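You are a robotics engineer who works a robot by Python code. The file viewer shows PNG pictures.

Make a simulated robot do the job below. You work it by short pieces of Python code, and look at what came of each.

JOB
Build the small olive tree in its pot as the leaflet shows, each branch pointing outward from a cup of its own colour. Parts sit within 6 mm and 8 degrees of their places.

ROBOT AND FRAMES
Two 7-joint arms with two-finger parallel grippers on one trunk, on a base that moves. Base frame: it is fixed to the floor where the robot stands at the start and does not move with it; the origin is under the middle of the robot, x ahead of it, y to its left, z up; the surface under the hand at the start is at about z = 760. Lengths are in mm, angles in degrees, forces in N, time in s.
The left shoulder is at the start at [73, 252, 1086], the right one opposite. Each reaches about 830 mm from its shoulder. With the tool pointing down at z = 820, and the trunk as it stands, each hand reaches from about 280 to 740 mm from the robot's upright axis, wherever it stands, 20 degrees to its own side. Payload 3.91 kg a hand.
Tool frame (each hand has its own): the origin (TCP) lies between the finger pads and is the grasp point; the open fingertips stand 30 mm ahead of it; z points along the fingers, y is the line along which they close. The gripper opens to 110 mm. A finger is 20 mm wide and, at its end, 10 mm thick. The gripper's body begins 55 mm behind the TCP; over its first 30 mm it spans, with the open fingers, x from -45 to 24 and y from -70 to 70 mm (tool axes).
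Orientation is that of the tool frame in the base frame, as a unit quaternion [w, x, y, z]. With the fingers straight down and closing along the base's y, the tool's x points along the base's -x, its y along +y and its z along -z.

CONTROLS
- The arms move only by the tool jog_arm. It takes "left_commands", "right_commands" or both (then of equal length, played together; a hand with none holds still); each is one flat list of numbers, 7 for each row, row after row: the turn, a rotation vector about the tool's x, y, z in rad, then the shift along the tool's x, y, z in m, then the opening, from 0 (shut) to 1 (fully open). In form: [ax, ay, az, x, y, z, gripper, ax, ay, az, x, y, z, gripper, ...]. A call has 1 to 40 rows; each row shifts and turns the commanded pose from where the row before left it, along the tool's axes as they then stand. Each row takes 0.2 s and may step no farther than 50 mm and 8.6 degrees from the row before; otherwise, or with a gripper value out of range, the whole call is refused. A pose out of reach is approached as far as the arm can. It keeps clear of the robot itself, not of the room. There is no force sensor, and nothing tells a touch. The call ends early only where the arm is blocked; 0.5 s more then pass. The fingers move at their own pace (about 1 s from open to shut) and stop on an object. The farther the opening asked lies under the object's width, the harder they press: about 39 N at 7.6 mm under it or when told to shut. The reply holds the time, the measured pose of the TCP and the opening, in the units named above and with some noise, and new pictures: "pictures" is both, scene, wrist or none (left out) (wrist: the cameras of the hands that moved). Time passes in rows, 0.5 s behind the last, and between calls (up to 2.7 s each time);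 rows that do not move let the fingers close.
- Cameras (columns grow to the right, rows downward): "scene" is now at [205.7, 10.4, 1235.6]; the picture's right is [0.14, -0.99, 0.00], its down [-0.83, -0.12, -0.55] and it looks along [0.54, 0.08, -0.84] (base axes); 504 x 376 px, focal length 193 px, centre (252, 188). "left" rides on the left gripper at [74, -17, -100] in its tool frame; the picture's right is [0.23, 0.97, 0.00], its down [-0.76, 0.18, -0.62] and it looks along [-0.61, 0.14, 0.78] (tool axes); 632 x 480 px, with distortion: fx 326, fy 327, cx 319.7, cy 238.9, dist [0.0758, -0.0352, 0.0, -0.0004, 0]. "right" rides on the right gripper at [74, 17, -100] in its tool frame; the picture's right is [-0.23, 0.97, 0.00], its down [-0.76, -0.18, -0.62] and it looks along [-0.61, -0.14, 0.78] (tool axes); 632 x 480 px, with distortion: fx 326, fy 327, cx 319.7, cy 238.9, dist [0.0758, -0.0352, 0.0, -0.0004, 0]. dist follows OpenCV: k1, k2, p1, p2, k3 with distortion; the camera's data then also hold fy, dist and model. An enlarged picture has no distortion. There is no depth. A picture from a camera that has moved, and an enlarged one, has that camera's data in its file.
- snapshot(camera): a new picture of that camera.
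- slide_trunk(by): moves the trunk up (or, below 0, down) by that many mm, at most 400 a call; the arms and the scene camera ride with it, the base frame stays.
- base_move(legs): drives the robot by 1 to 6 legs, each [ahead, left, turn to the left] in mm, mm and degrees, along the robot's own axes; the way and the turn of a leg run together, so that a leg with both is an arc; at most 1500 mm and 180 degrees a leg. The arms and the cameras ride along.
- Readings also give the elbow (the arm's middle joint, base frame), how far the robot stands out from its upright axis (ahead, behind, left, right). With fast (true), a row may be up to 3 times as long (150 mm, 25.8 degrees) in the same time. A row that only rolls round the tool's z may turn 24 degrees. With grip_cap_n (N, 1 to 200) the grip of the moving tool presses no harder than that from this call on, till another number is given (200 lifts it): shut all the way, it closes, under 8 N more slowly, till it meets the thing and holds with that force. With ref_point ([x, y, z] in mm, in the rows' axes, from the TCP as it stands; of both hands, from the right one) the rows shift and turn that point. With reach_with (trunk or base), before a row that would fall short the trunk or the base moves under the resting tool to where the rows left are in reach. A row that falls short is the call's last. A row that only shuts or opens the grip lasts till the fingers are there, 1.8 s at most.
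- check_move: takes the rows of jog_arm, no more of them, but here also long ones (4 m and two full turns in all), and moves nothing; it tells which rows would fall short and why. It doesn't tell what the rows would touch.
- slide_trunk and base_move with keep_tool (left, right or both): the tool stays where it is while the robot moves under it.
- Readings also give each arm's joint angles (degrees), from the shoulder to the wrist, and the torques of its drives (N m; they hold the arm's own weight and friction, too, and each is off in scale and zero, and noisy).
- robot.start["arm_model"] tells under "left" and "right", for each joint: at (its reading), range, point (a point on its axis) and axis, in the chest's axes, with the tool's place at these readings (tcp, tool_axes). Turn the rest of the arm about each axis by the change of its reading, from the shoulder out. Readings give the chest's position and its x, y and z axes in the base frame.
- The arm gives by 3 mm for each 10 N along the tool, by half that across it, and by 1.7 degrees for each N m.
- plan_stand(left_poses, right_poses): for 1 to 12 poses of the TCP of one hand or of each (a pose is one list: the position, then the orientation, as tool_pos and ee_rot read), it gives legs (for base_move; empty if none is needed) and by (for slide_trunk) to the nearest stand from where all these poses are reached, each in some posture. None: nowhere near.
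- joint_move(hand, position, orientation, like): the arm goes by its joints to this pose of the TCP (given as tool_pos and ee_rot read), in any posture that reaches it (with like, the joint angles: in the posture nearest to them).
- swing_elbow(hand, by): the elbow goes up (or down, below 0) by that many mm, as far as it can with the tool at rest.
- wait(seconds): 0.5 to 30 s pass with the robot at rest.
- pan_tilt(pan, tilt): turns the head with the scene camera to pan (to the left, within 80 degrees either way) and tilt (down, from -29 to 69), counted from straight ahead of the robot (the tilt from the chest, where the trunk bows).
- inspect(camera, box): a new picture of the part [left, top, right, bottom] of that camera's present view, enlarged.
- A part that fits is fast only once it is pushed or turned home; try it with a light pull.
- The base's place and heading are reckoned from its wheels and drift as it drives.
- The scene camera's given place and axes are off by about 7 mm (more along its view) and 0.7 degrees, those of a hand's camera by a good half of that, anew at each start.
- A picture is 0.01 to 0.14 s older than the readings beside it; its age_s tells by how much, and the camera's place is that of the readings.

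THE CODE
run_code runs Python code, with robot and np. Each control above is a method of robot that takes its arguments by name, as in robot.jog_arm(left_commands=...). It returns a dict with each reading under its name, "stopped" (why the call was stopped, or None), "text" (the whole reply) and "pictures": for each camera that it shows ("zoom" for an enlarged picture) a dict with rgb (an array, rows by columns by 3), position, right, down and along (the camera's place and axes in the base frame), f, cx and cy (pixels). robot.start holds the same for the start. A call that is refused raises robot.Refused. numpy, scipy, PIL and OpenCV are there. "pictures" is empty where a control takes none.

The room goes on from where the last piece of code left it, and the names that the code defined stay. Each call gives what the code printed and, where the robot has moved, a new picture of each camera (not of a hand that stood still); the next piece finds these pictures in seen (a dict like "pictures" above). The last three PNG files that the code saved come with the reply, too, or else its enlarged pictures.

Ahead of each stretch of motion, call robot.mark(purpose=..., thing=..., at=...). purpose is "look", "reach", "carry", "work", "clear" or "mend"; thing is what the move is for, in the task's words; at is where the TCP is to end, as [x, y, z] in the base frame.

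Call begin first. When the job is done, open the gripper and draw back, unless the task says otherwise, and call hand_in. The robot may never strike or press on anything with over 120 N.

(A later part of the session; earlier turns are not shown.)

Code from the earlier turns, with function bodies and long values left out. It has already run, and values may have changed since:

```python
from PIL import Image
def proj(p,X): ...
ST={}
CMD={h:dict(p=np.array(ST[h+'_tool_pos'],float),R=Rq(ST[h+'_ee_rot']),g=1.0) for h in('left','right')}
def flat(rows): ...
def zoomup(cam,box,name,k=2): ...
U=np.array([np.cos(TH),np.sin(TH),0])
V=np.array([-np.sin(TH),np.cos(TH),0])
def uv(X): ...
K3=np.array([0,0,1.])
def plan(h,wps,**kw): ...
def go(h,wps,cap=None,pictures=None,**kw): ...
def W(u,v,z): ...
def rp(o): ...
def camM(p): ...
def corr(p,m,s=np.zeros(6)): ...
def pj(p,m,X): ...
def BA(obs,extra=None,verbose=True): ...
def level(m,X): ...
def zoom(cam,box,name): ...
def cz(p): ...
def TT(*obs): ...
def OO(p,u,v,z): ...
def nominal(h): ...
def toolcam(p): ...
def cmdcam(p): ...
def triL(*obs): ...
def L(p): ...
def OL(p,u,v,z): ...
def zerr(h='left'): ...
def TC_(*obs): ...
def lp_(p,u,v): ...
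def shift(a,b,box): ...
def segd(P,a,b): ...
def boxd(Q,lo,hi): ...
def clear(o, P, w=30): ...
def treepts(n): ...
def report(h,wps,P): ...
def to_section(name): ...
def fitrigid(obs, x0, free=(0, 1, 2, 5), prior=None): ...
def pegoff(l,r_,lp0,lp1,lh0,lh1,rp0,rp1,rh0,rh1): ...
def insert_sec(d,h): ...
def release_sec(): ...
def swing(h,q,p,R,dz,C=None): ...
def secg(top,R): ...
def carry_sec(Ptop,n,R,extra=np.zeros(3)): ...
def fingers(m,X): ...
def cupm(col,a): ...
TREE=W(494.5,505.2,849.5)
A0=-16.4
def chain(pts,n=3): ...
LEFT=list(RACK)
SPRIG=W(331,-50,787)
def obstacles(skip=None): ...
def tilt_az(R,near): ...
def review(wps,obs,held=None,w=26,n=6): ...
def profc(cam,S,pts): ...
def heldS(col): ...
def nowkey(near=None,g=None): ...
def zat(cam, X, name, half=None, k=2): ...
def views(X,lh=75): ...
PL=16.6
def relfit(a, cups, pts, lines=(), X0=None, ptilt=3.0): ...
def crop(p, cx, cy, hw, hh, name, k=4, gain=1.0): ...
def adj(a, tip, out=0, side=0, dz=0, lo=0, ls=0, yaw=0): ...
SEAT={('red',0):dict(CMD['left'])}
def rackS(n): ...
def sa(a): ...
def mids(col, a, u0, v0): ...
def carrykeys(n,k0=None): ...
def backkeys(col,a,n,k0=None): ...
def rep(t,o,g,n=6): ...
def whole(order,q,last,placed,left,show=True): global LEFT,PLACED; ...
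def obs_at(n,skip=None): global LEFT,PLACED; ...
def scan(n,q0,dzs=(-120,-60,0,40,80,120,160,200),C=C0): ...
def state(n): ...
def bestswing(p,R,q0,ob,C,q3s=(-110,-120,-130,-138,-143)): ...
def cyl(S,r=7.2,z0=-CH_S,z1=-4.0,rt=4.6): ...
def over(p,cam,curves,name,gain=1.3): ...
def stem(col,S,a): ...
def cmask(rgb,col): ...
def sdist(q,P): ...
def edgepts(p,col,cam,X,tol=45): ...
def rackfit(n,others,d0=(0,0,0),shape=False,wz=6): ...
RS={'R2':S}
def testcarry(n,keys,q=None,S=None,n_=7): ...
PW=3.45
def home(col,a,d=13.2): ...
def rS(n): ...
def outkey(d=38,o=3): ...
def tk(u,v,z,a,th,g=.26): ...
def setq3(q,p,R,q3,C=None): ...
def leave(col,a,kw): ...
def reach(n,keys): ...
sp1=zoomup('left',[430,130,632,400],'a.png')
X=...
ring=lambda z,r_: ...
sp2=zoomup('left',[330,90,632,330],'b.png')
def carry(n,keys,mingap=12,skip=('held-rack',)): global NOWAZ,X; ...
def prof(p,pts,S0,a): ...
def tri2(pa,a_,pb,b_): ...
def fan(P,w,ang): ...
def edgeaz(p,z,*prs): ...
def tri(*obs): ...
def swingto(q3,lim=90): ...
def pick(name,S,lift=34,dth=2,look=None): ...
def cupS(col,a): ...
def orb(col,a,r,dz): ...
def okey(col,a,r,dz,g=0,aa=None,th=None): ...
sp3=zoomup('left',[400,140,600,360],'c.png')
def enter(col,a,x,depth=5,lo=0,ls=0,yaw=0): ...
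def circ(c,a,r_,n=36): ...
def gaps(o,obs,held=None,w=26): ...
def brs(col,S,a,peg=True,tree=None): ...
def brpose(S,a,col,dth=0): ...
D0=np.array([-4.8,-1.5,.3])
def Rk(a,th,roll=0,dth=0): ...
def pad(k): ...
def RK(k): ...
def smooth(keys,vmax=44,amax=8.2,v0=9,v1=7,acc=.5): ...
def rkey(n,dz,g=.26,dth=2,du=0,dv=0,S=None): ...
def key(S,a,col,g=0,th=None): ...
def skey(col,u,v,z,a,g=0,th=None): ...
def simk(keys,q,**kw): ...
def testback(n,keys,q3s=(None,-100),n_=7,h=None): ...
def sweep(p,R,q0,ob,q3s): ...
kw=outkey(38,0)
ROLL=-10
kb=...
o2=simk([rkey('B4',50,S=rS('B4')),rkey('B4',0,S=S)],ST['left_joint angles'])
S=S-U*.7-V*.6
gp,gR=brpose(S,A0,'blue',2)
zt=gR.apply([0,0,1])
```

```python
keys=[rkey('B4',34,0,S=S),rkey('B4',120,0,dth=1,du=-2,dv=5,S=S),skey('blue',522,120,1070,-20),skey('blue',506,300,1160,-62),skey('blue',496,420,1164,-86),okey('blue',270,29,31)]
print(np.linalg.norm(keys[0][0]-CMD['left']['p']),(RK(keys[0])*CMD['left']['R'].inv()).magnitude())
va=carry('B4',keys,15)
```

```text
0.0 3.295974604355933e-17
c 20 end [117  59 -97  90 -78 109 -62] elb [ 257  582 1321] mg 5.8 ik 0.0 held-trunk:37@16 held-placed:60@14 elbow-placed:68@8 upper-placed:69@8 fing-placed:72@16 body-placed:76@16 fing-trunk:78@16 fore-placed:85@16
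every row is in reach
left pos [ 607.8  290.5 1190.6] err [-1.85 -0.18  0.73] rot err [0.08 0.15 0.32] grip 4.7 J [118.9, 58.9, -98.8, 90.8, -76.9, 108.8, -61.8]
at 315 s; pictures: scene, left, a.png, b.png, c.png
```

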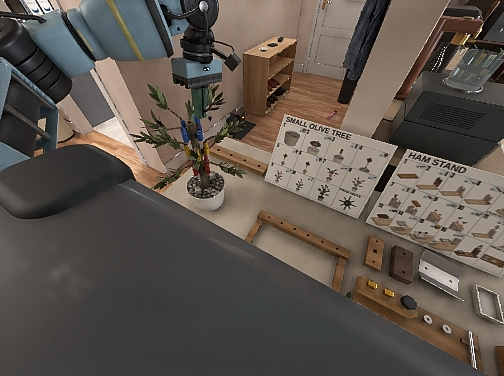

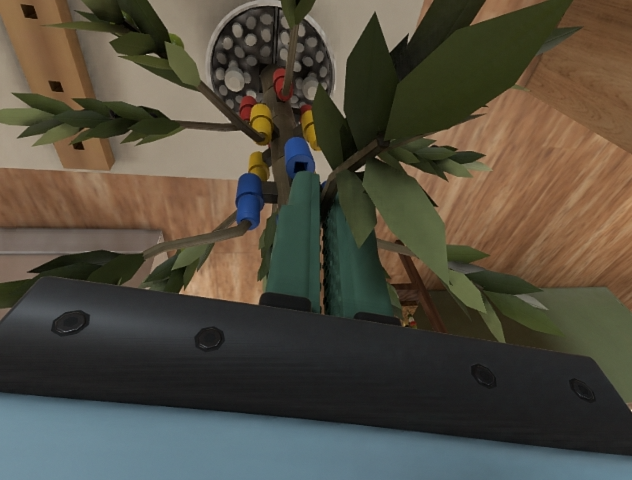

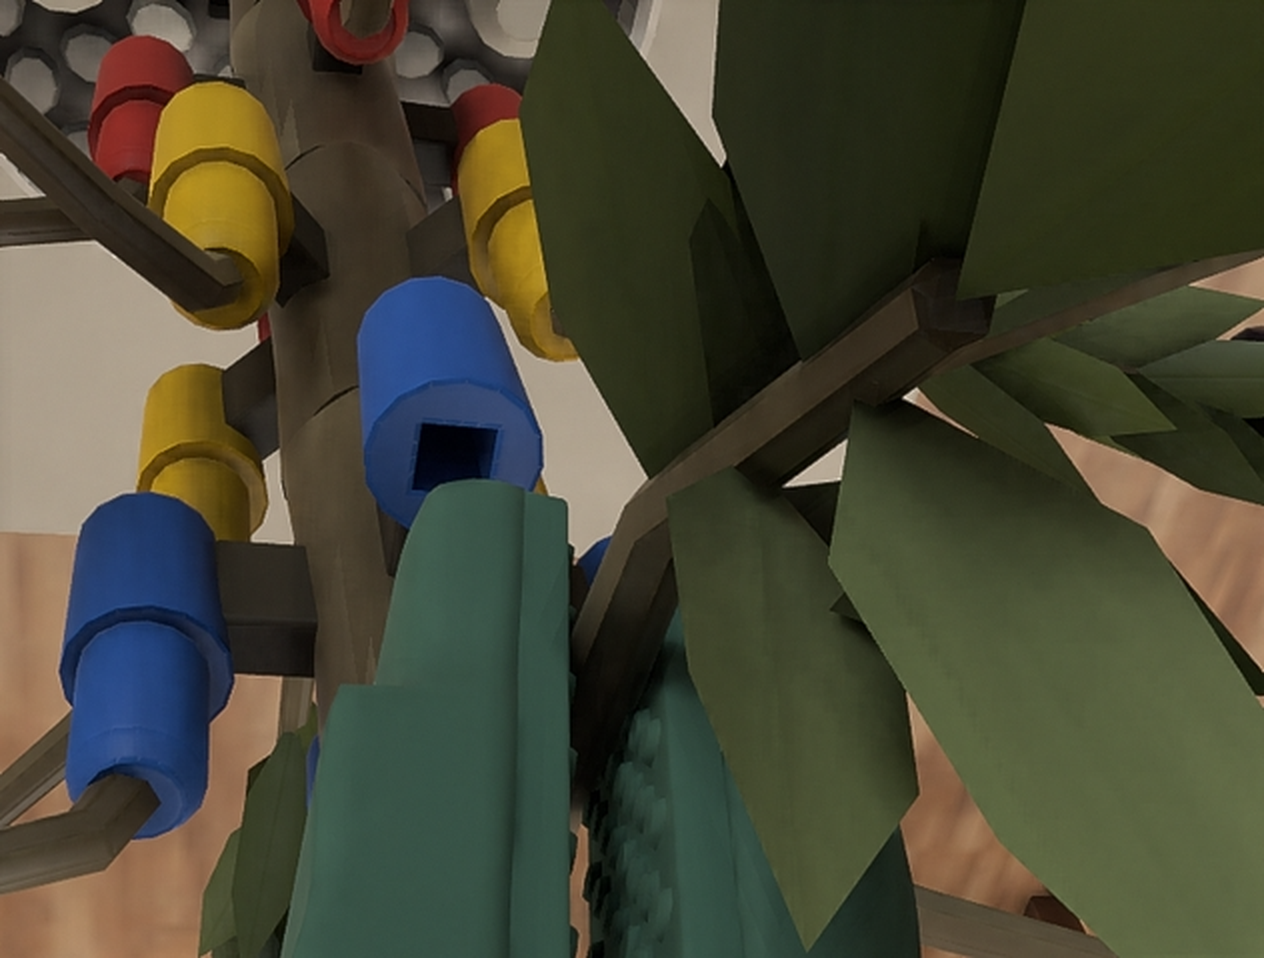

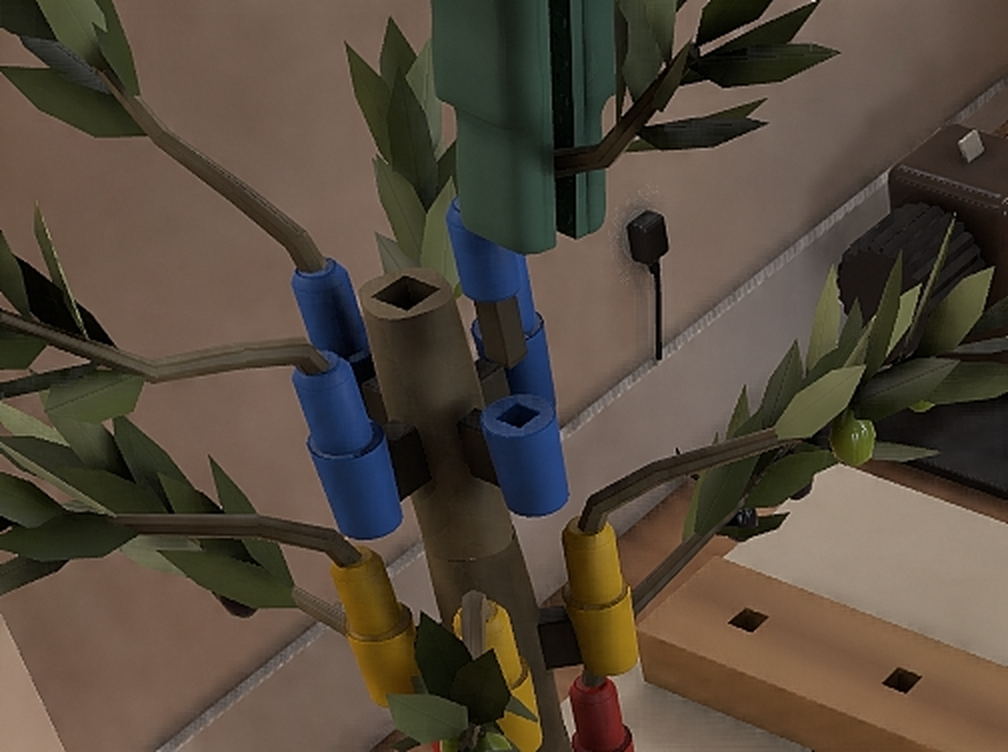

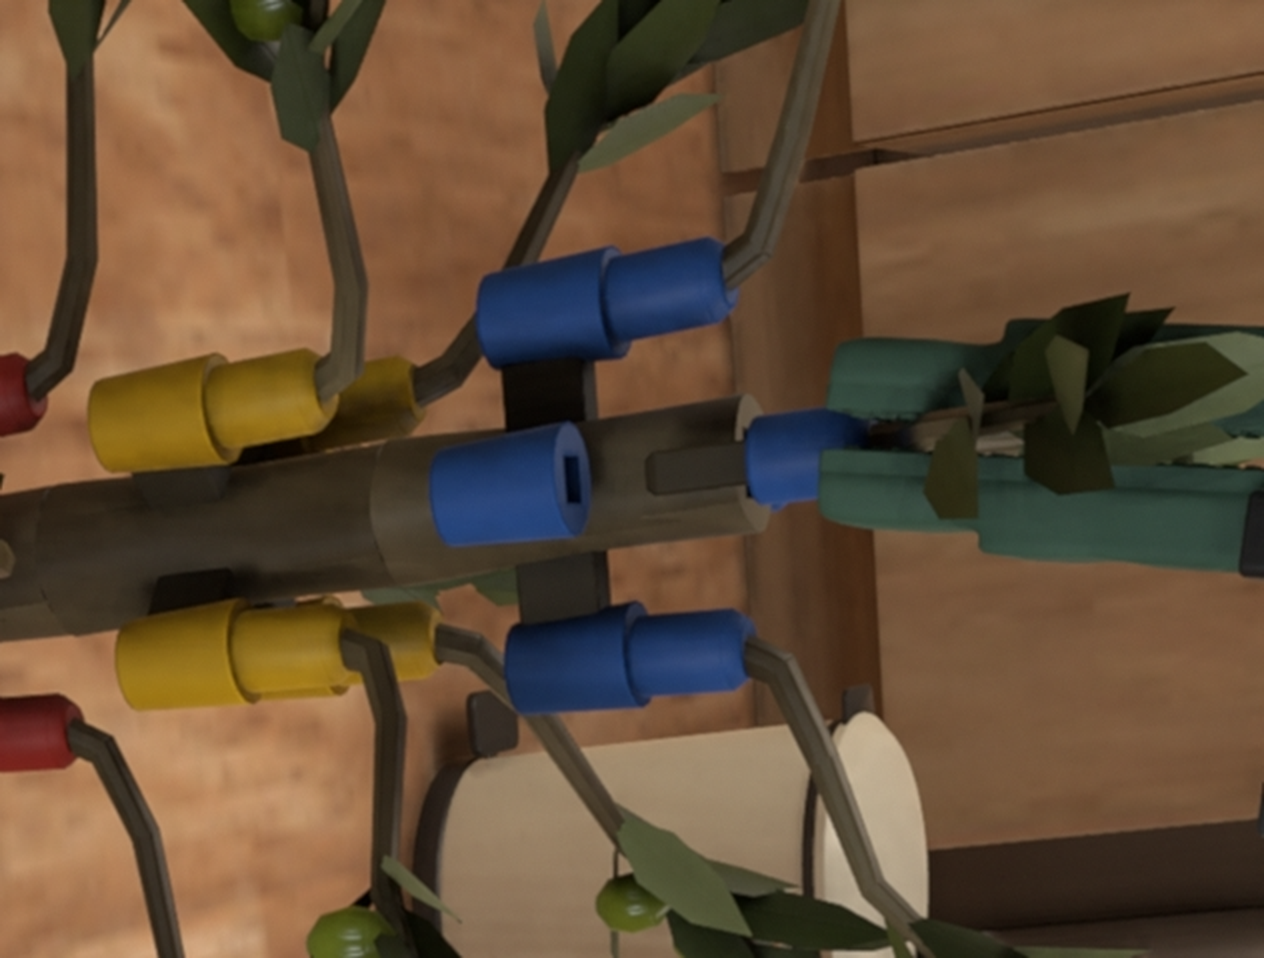

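```python
crop(va[1],510,370,60,75,'a.png',8,1.9);crop(va[2],700,470,150,70,'b.png',4,1.9);crop(va[1],490,270,60,65,'c.png',8,1.6)
```

```text
at 315 s; pictures: a.png, b.png, c.png
```

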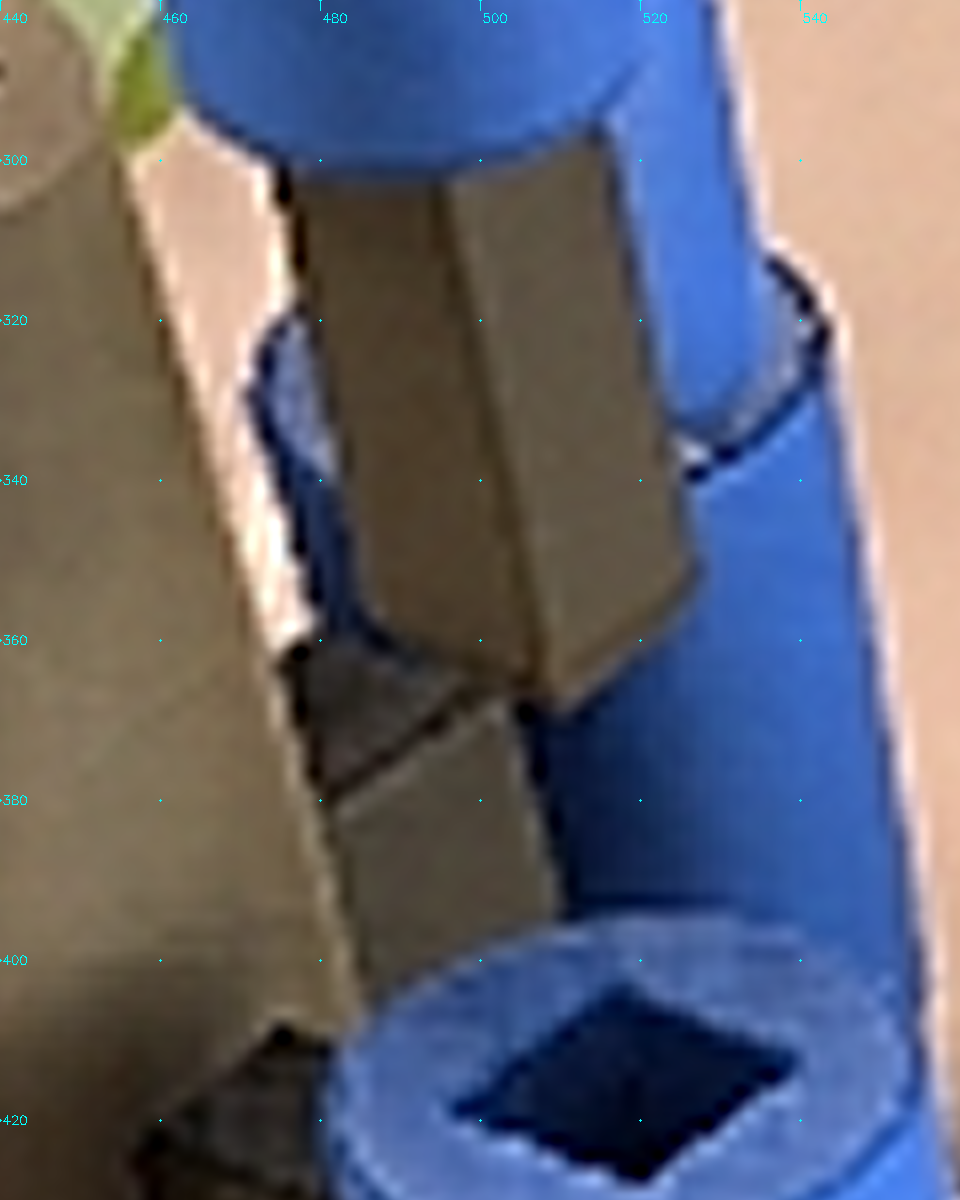

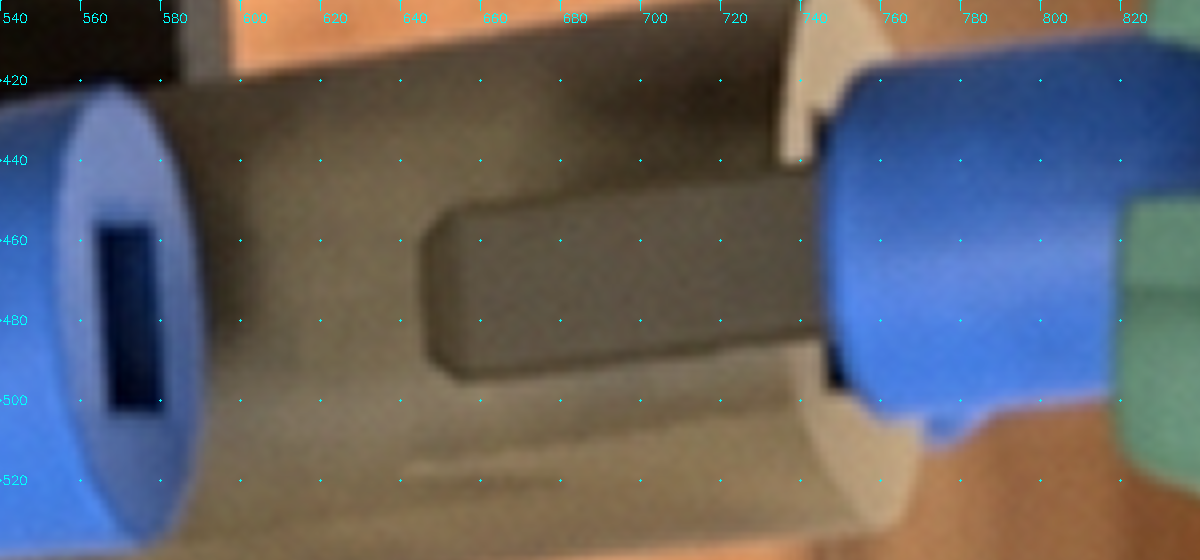

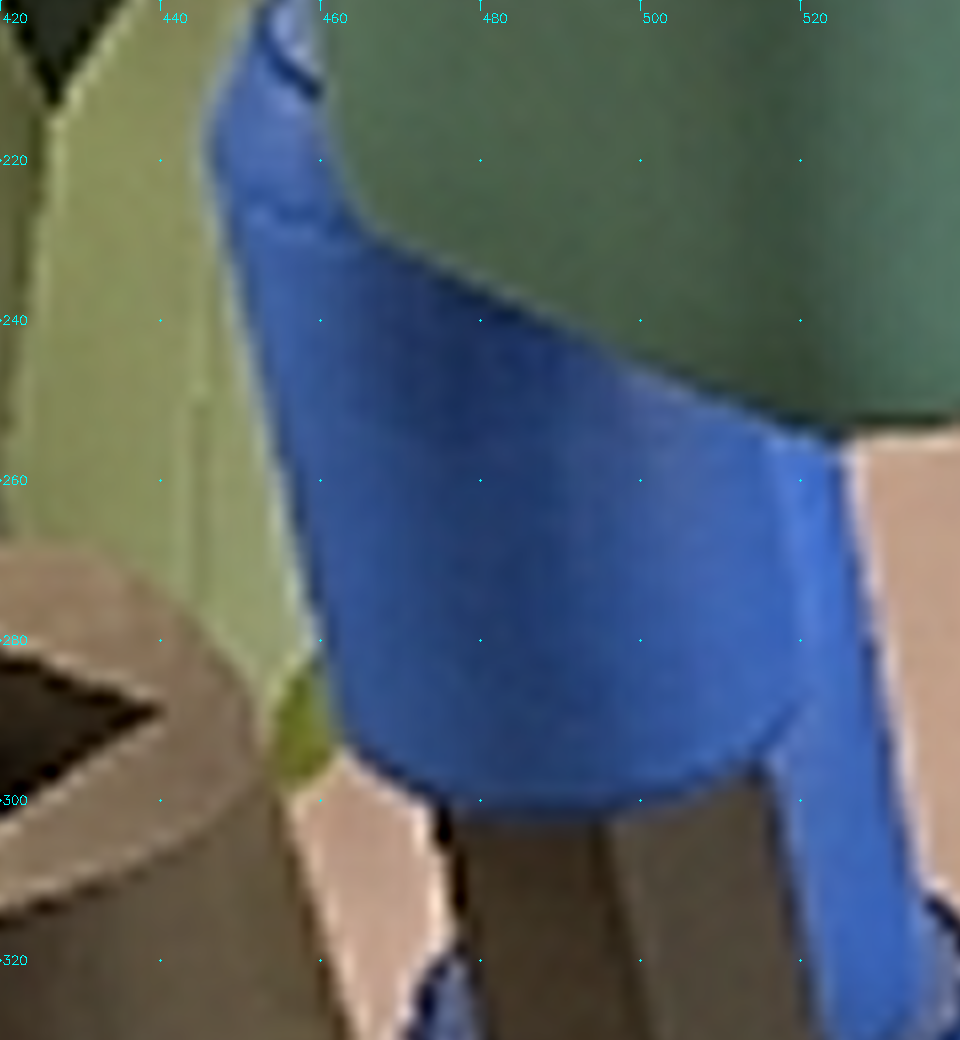

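```python
x,H=relfit(A0+268,[(va[1],518.5,415.5),(va[2],572.7,479.4)],
 [(va[1],(-PW,-PW,-PL),486,357.5),(va[1],(PW,-PW,-PL),509,369),(va[1],(PW,PW,-PL),528,352.5),(va[2],(PW,-PW,-PL),653,451.5),(va[2],(PW,PW,-PL),656,495)],
 [(va[2],740,462.8),(va[2],765,460),(va[2],815,454),(va[1],495.8,305),(va[1],485.5,260),(va[1],478,225)],X0=X)
edgeaz(va[1],X[2],((495.5,419),(517.5,402.5)),((520,428.5),(541,412)),((520,428.5),(495.5,419)),((541,412),(517.5,402.5)))
edgeaz(va[0],X[2],((420,423),(498,428)),((420,423),(412,489)))
print(uv(CMD['left']['p']),uv(ST['left_tool_pos']))
```

```text
cup [ 493.62  476.84 1106.56] | peg out -0.14 side 0.93 up 16.14 | lean out -0.4 side -0.8 yaw 0.4 sd [0.23 0.13 0.14 0.69 0.4  1.3 ] res [ 0.3  0.2 -0.4 -2.5 -0.2 -0.  -0.6 -0.4 -1.1  0.   0.2 -0.1 -0.3  0.   0.2 -0.1]
len 8.2 az 358.8 | len 8.0 az 359.8 | len 7.7 az 88.7 | len 7.6 az 87.5 | 
len 7.8 az 179.0 | len 7.5 az 88.9 | 
[ 498.03  456.22 1189.87] [ 496.31  455.51 1190.6 ]
at 315 s; pictures: none, as the robot has not moved
```

```python
xx=x.copy();xx[0]=0.25;xx[1]=0.6
vb=enter('blue',270,xx,lo=.2,ls=.4,yaw=0);crop(vb[1],515,405,60,60,'a.png',8,1.6)
```

```text
left pos [ 607.2  289.3 1167.9] err [-1.43 -1.74 -0.78] rot err [0.19 0.14 0.38] grip 4.7 J [116.7, 59.7, -99.3, 92.7, -78.4, 106.1, -61.0]
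zerr -0.7767911330217885
at 317 s; pictures: scene, left, b.png, c.png, a.png
```

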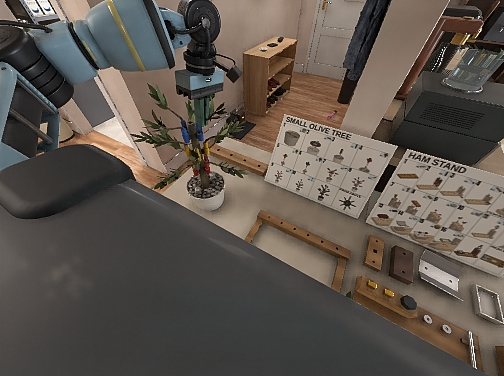

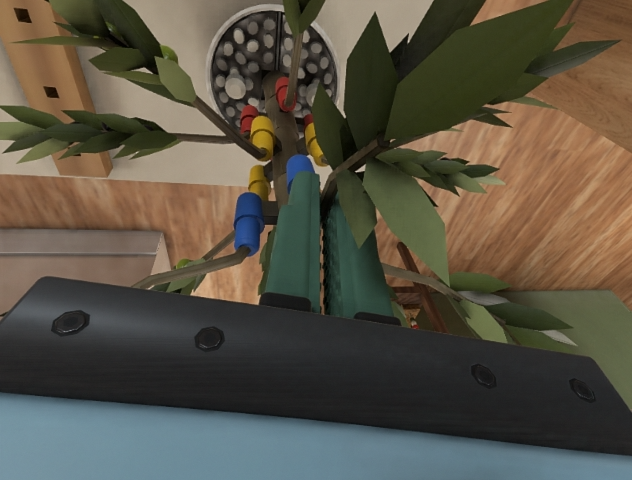

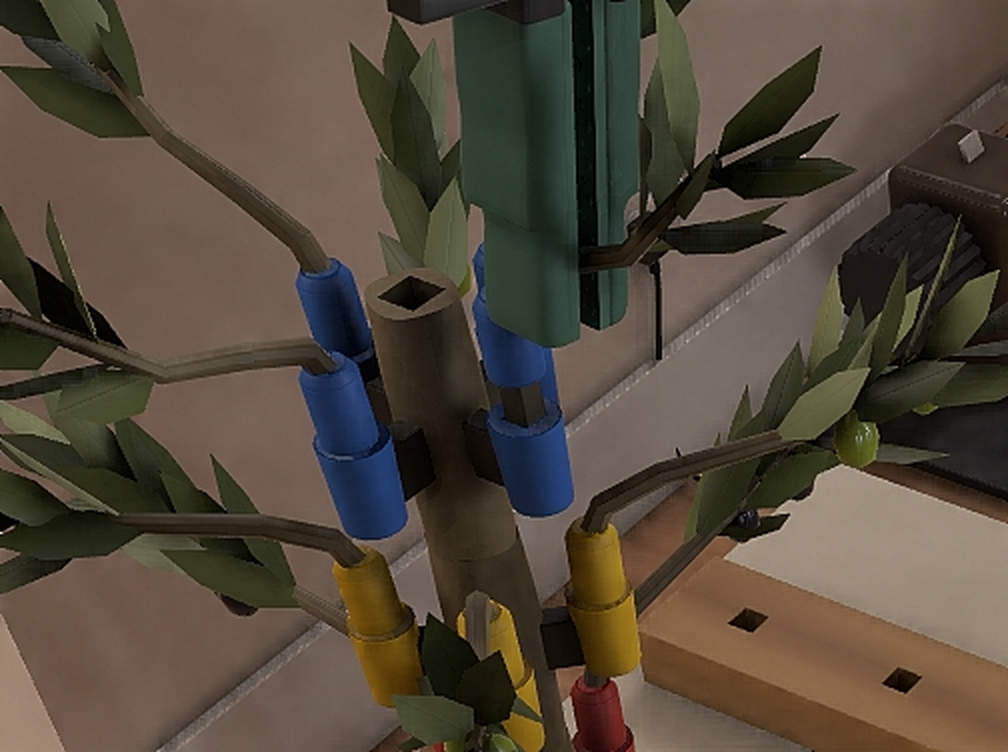

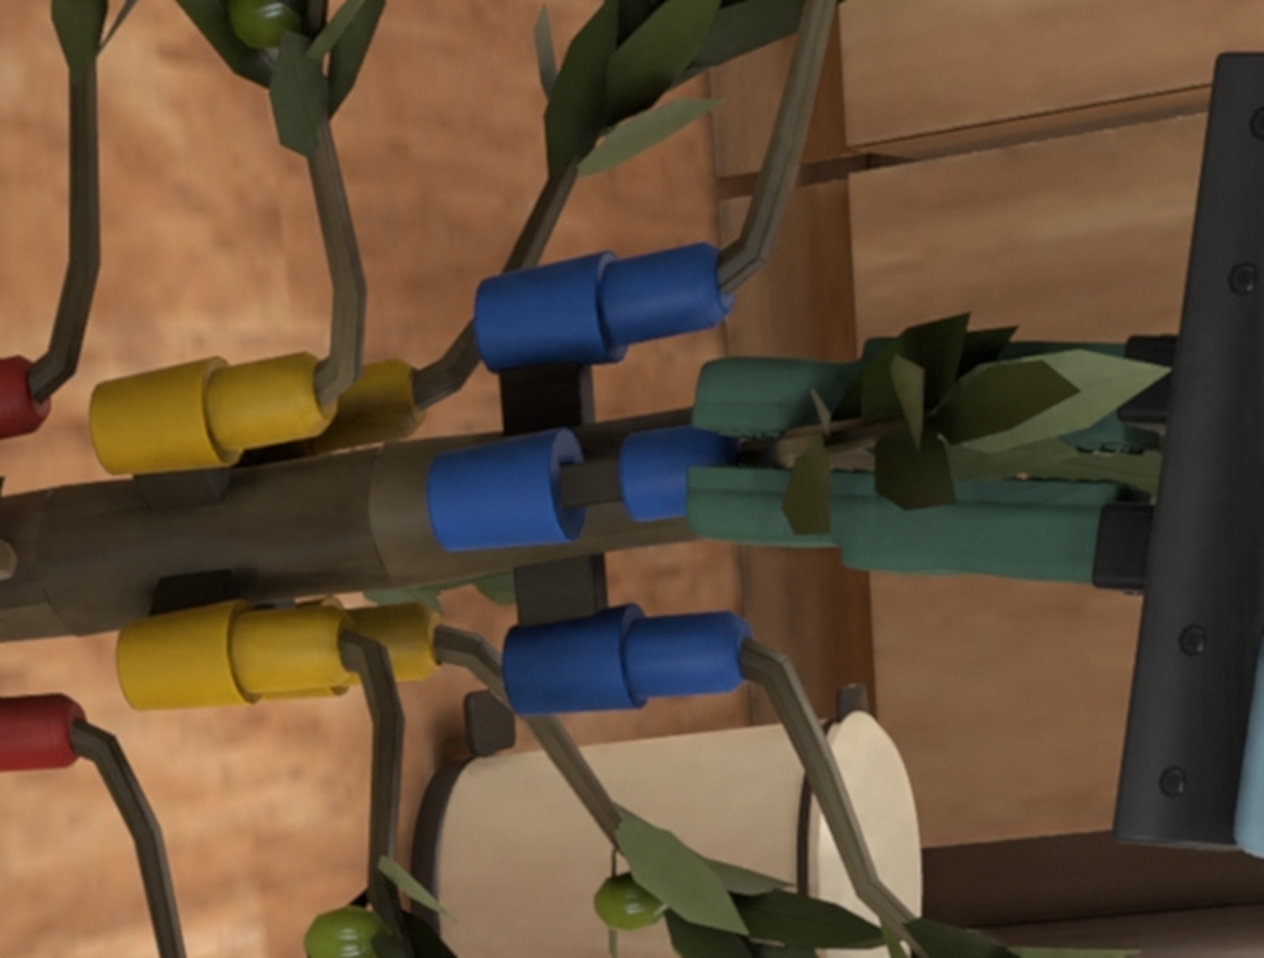

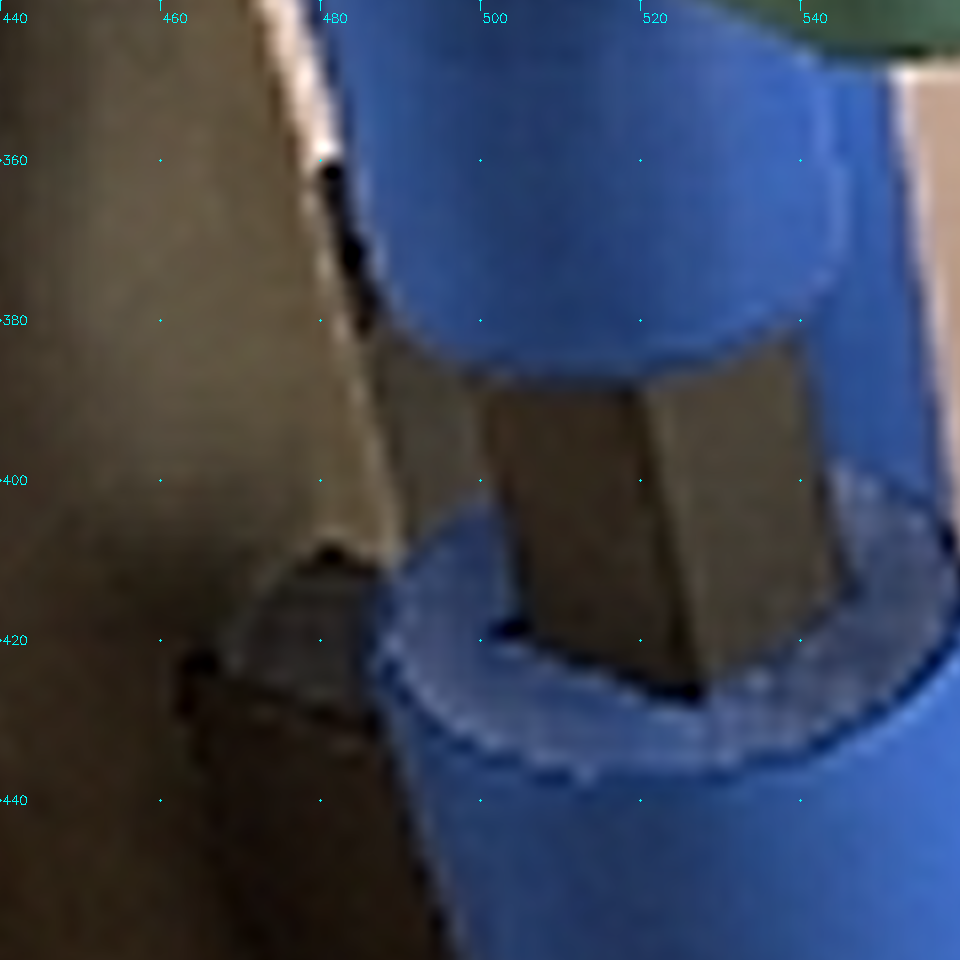

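```python
c=CMD['left'];z0=zerr();p0=c['p']-U*0.7+V*0.7
go('left',[dict(p=p0-K3*4.5,step=5.3),dict(p=p0-K3*9,step=5),dict(p=p0-K3*12.2,step=3.9)]);print('zerr',z0,zerr());SEAT[('blue',270)]=dict(CMD['left'])
vc=zat('scene',X+K3*12,'b.png'),zat('right',X+K3*12,'c.png')
```

```text
left pos [ 605.8  290.6 1157.1] err [-2.36 -1.31  0.62] rot err [0.19 0.14 0.38] grip 4.7 J [115.5, 60.3, -99.5, 93.5, -79.2, 104.8, -61.0]
zerr -0.7767911330217885 0.6232088669780751
at 318 s; pictures: scene, left, b.png, c.png
```

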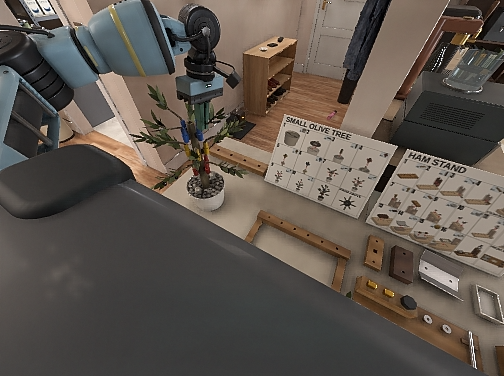

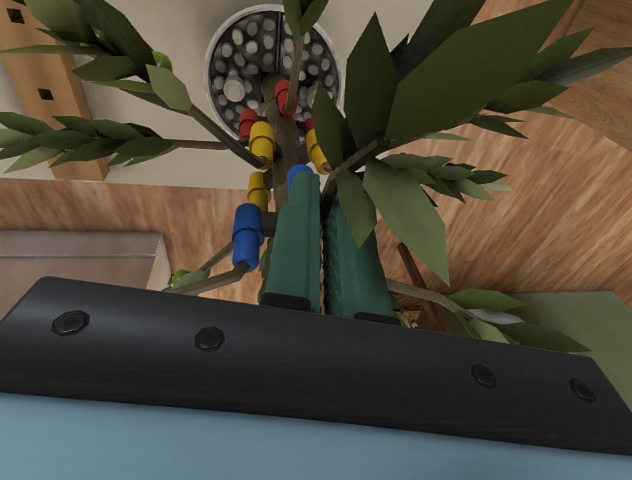

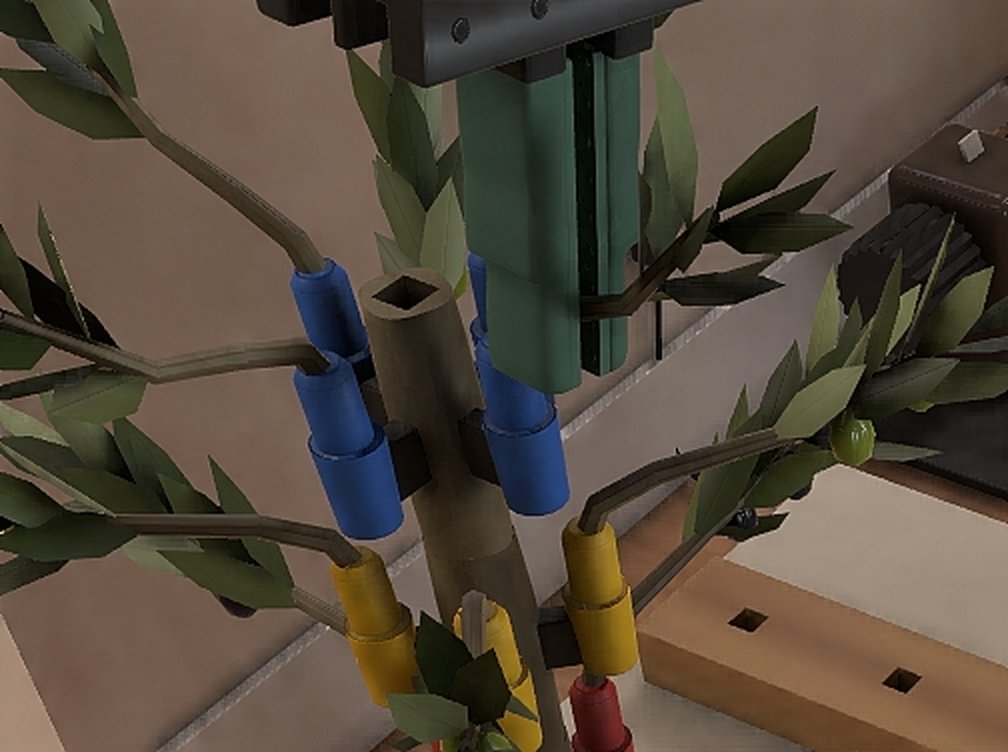

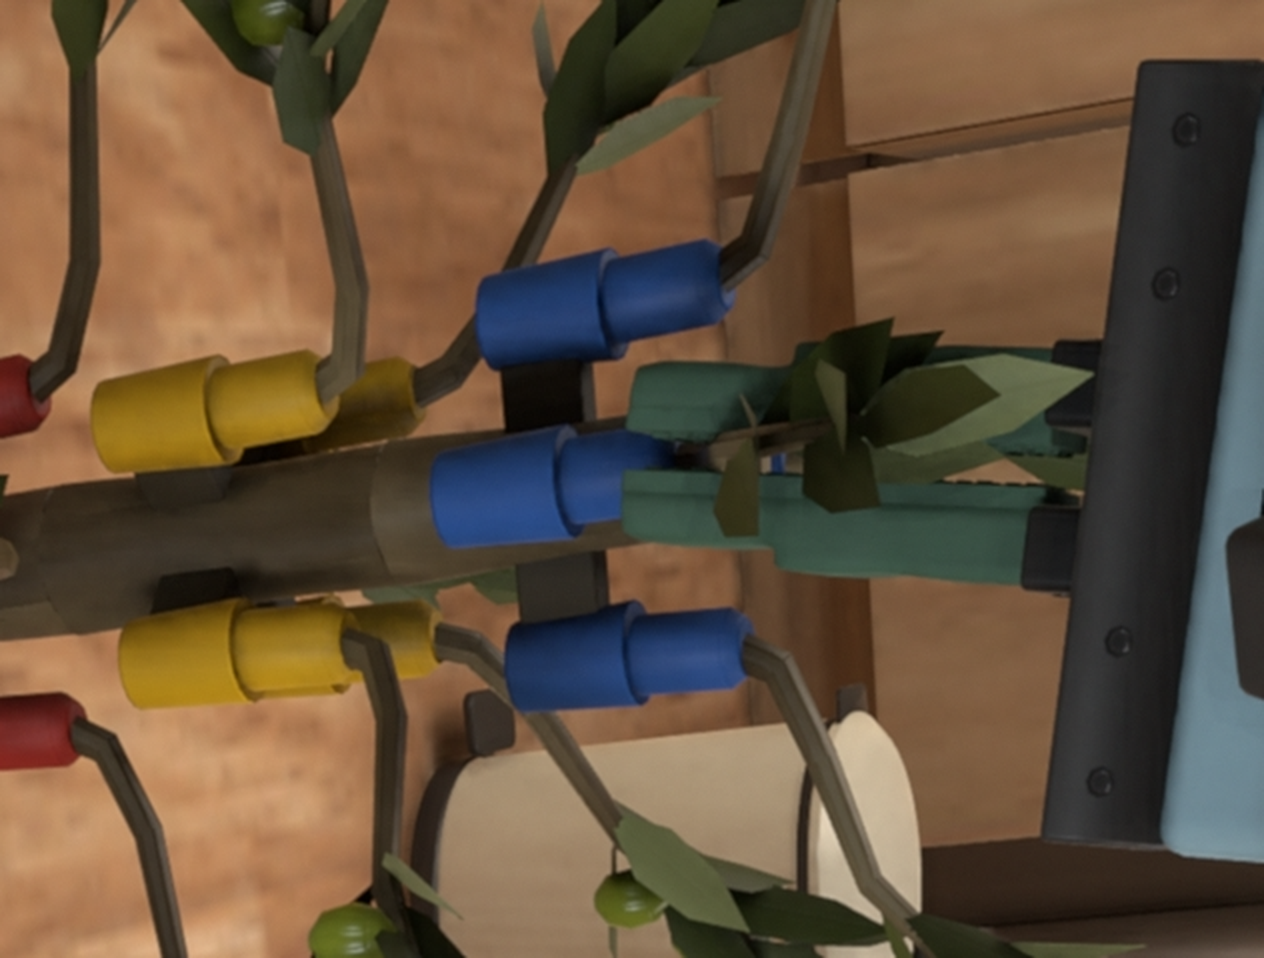

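```python
for nm,p in (('a.png',sp1),('b.png',sp2),('c.png',sp3)):
    cam=L(p) if 'cam' in p else p
    print(nm,p.keys(),uv(cam['position']),p['rgb'].shape)
    over(p,cam,[np.array([SPRIG+K3*z for z in range(0,170,10)])],nm,1.4)
```

```text
a.png dict_keys(['position', 'right', 'down', 'along', 'f', 'cx', 'cy', 'age_s', 'rgb', 'cam', 'cmd', 'read', 't']) [471.32 127.17 934.75] (479, 632, 3)
b.png dict_keys(['position', 'right', 'down', 'along', 'f', 'cx', 'cy', 'age_s', 'rgb', 'cam', 'cmd', 'read', 't']) [487.32  24.57 934.75] (479, 632, 3)
c.png dict_keys(['position', 'right', 'down', 'along', 'f', 'cx', 'cy', 'age_s', 'rgb', 'cam', 'cmd', 'read', 't']) [466.42  74.55 950.61] (479, 632, 3)
at 318 s; pictures: a.png, b.png, c.png
```

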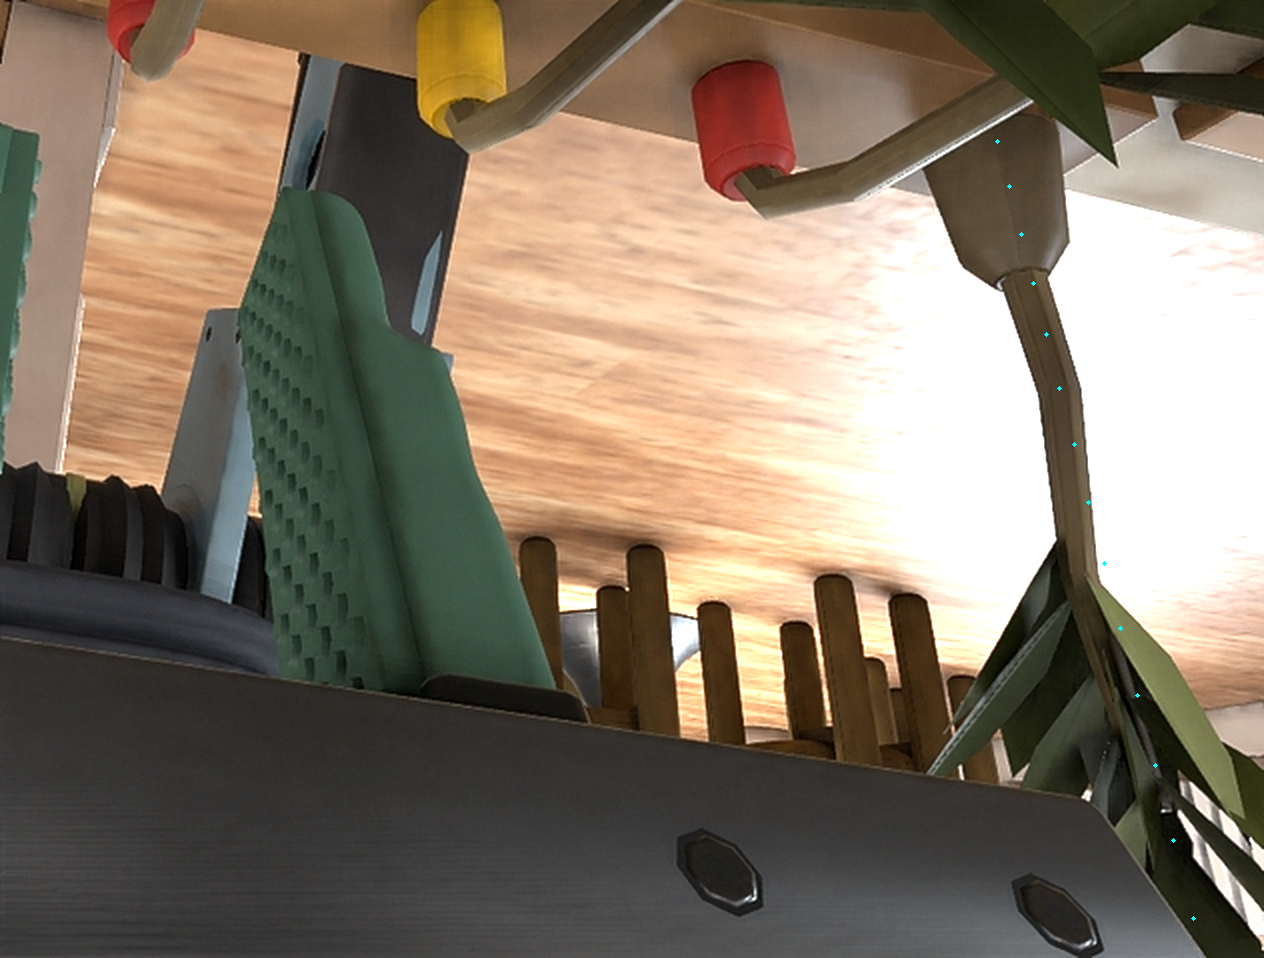

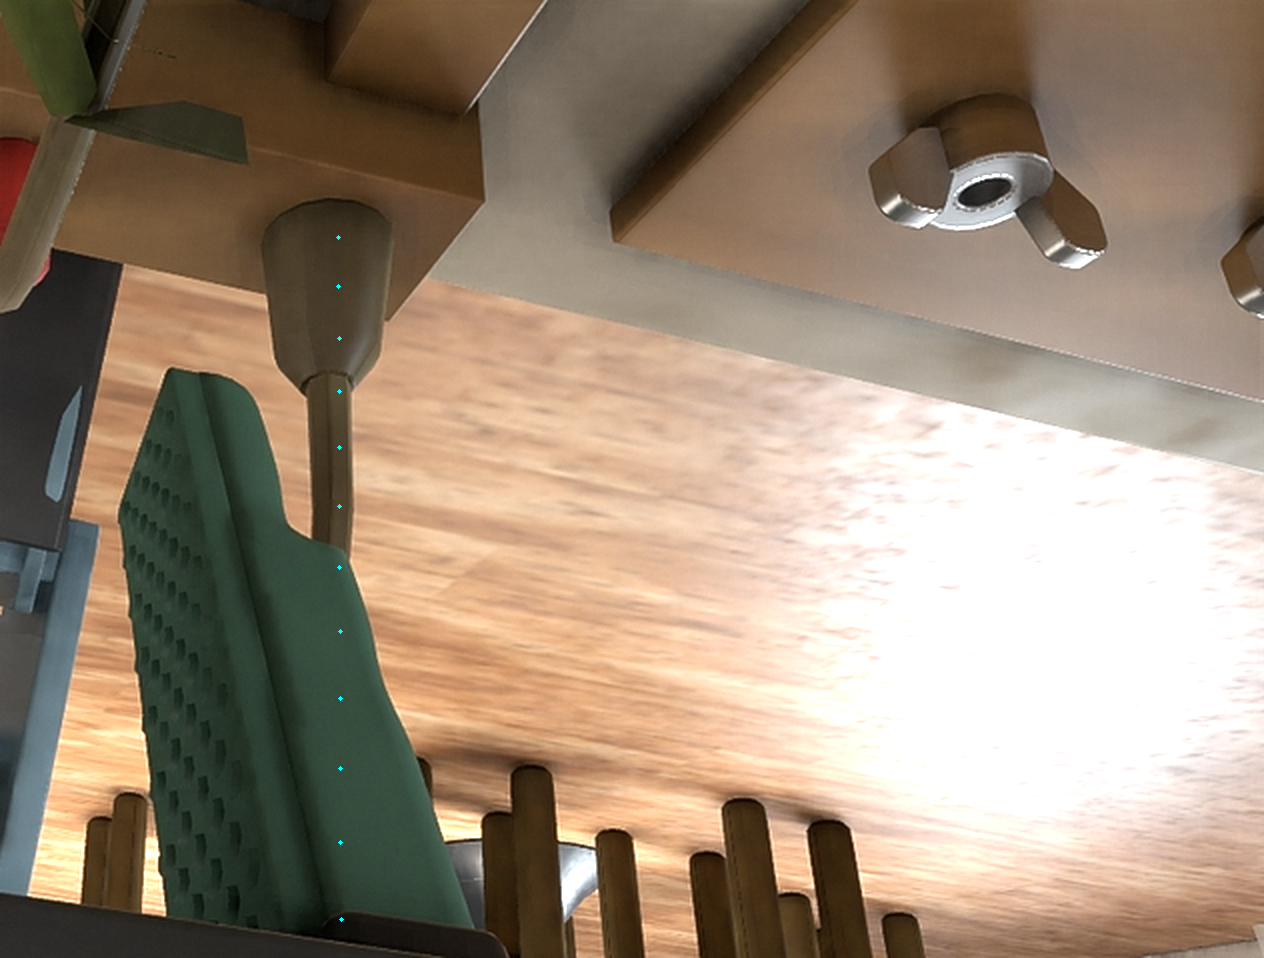

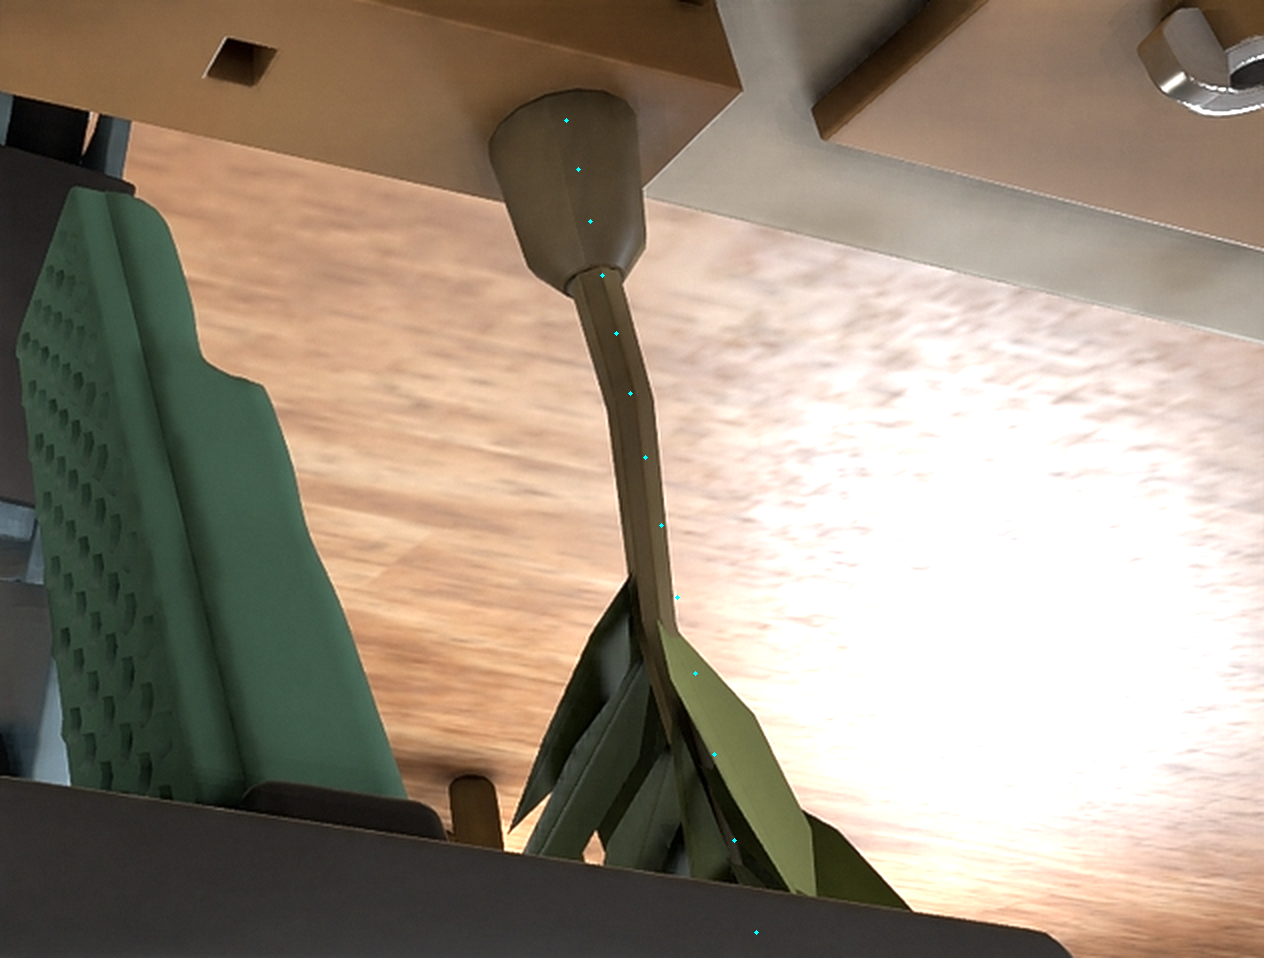

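```python
p=robot.snapshot(camera='right')['pictures']['right'];Image.fromarray(p['rgb']).resize((1264,960)).save('a.png');print(proj(p,SPRIG+K3*100),uv(p['position']),p['along'])
ps=robot.snapshot(camera='scene')['pictures']['scene'];print(proj(ps,SPRIG+K3*100),proj(ps,SPRIG+K3*160),uv(ps['position']))
print(np.round(brs('blue',[0,0,0],0),1));print(np.round(brs('yel',[0,0,0],0),1));print(np.round([np.r_[uv(s[:3]),s[3]] for s in obstacles()['sprig']]))
print(ST['trunk travel left (down, up)'],ST['stands out'],ST['robot x, y, heading'],uv(np.array(ST['chest position'])))
import glob;print(sorted(glob.glob('*.png')))
```

```text
[[-80.31 -55.47]] [ 504.1  -258.82 1382.4 ] [ 0.63  0.65 -0.42]
[[343.9  303.63]] [[353.81 298.58]] [ 144.63  102.57 1429.9 ]
[[  0.    0.  -38.    4. ]
 [  0.    0.  -29.3   5.3]
 [  0.    0.  -20.7   6.7]
 [  0.    0.  -12.    8. ]
 [  1.2   0.   -5.9   6.7]
 [  2.3   0.    0.2   5.3]
 [  3.5   0.    6.3   4. ]
 [ 17.    0.   11.4   4.3]
 [ 30.5   0.   16.4   4.7]
 [ 44.    0.   21.5   5. ]
 [ 53.    0.   31.   10. ]
 [ 58.    0.   46.    8. ]
 [ 59.    0.   63.    8. ]
 [ 65.    0.   60.    8. ]
 [ 66.    0.   72.    7. ]
 [ 66.    0.   83.    4. ]
 [ 72.    0.   48.   13. ]
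 [ 85.    0.   65.   12. ]
 [ 98.    0.   75.    8. ]
 [105.    0.   60.    9. ]
 [ 85.    0.   45.   13. ]
 [ 68.    0.   33.   12. ]
 [ 95.    0.   46.   11. ]]
[[  0.    0.  -38.    4. ]
 [  0.    0.  -29.3   5.3]
 [  0.    0.  -20.7   6.7]
 [  0.    0.  -12.    8. ]
 [  1.2   0.   -5.8   6.7]
 [  2.3   0.    0.3   5.3]
 [  3.5   0.    6.5   4. ]
 [  9.3   0.    9.    4. ]
 [ 15.2   0.   11.5   4. ]
 [ 21.    0.   14.    4. ]
 [ 31.7   0.   16.3   4.3]
 [ 42.3   0.   18.7   4.7]
 [ 53.    0.   21.    5. ]
 [ 64.    0.   26.   12. ]
 [ 76.    0.   31.   13. ]
 [ 76.    0.   48.    9. ]
 [ 86.    0.   64.    8. ]
 [ 99.    0.   71.    9. ]
 [ 90.    0.   45.   13. ]
 [ 90.    0.   20.   13. ]
 [105.    0.   52.   13. ]
 [108.    0.   30.   13. ]
 [120.    0.   26.   12. ]
 [128.    0.   40.   12. ]
 [131.    0.   56.   11. ]]
[[331. -50. 799.  12.]
 [331. -50. 822.   7.]
 [331. -50. 847.   5.]
 [331. -50. 872.  10.]
 [331. -50. 887.  20.]
 [331. -50. 902.  28.]
 [331. -50. 922.  26.]
 [331. -50. 939.  18.]]
[-511.0, 3.0] [604.0, 280.0, 596.0, 481.0] [75.9, 39.2, -17.6] [  45.4    62.19 1259.2 ]
['a.png', 'b.png', 'c.png', 'x.png', 'y.png']
at 318 s; pictures: a.png
```

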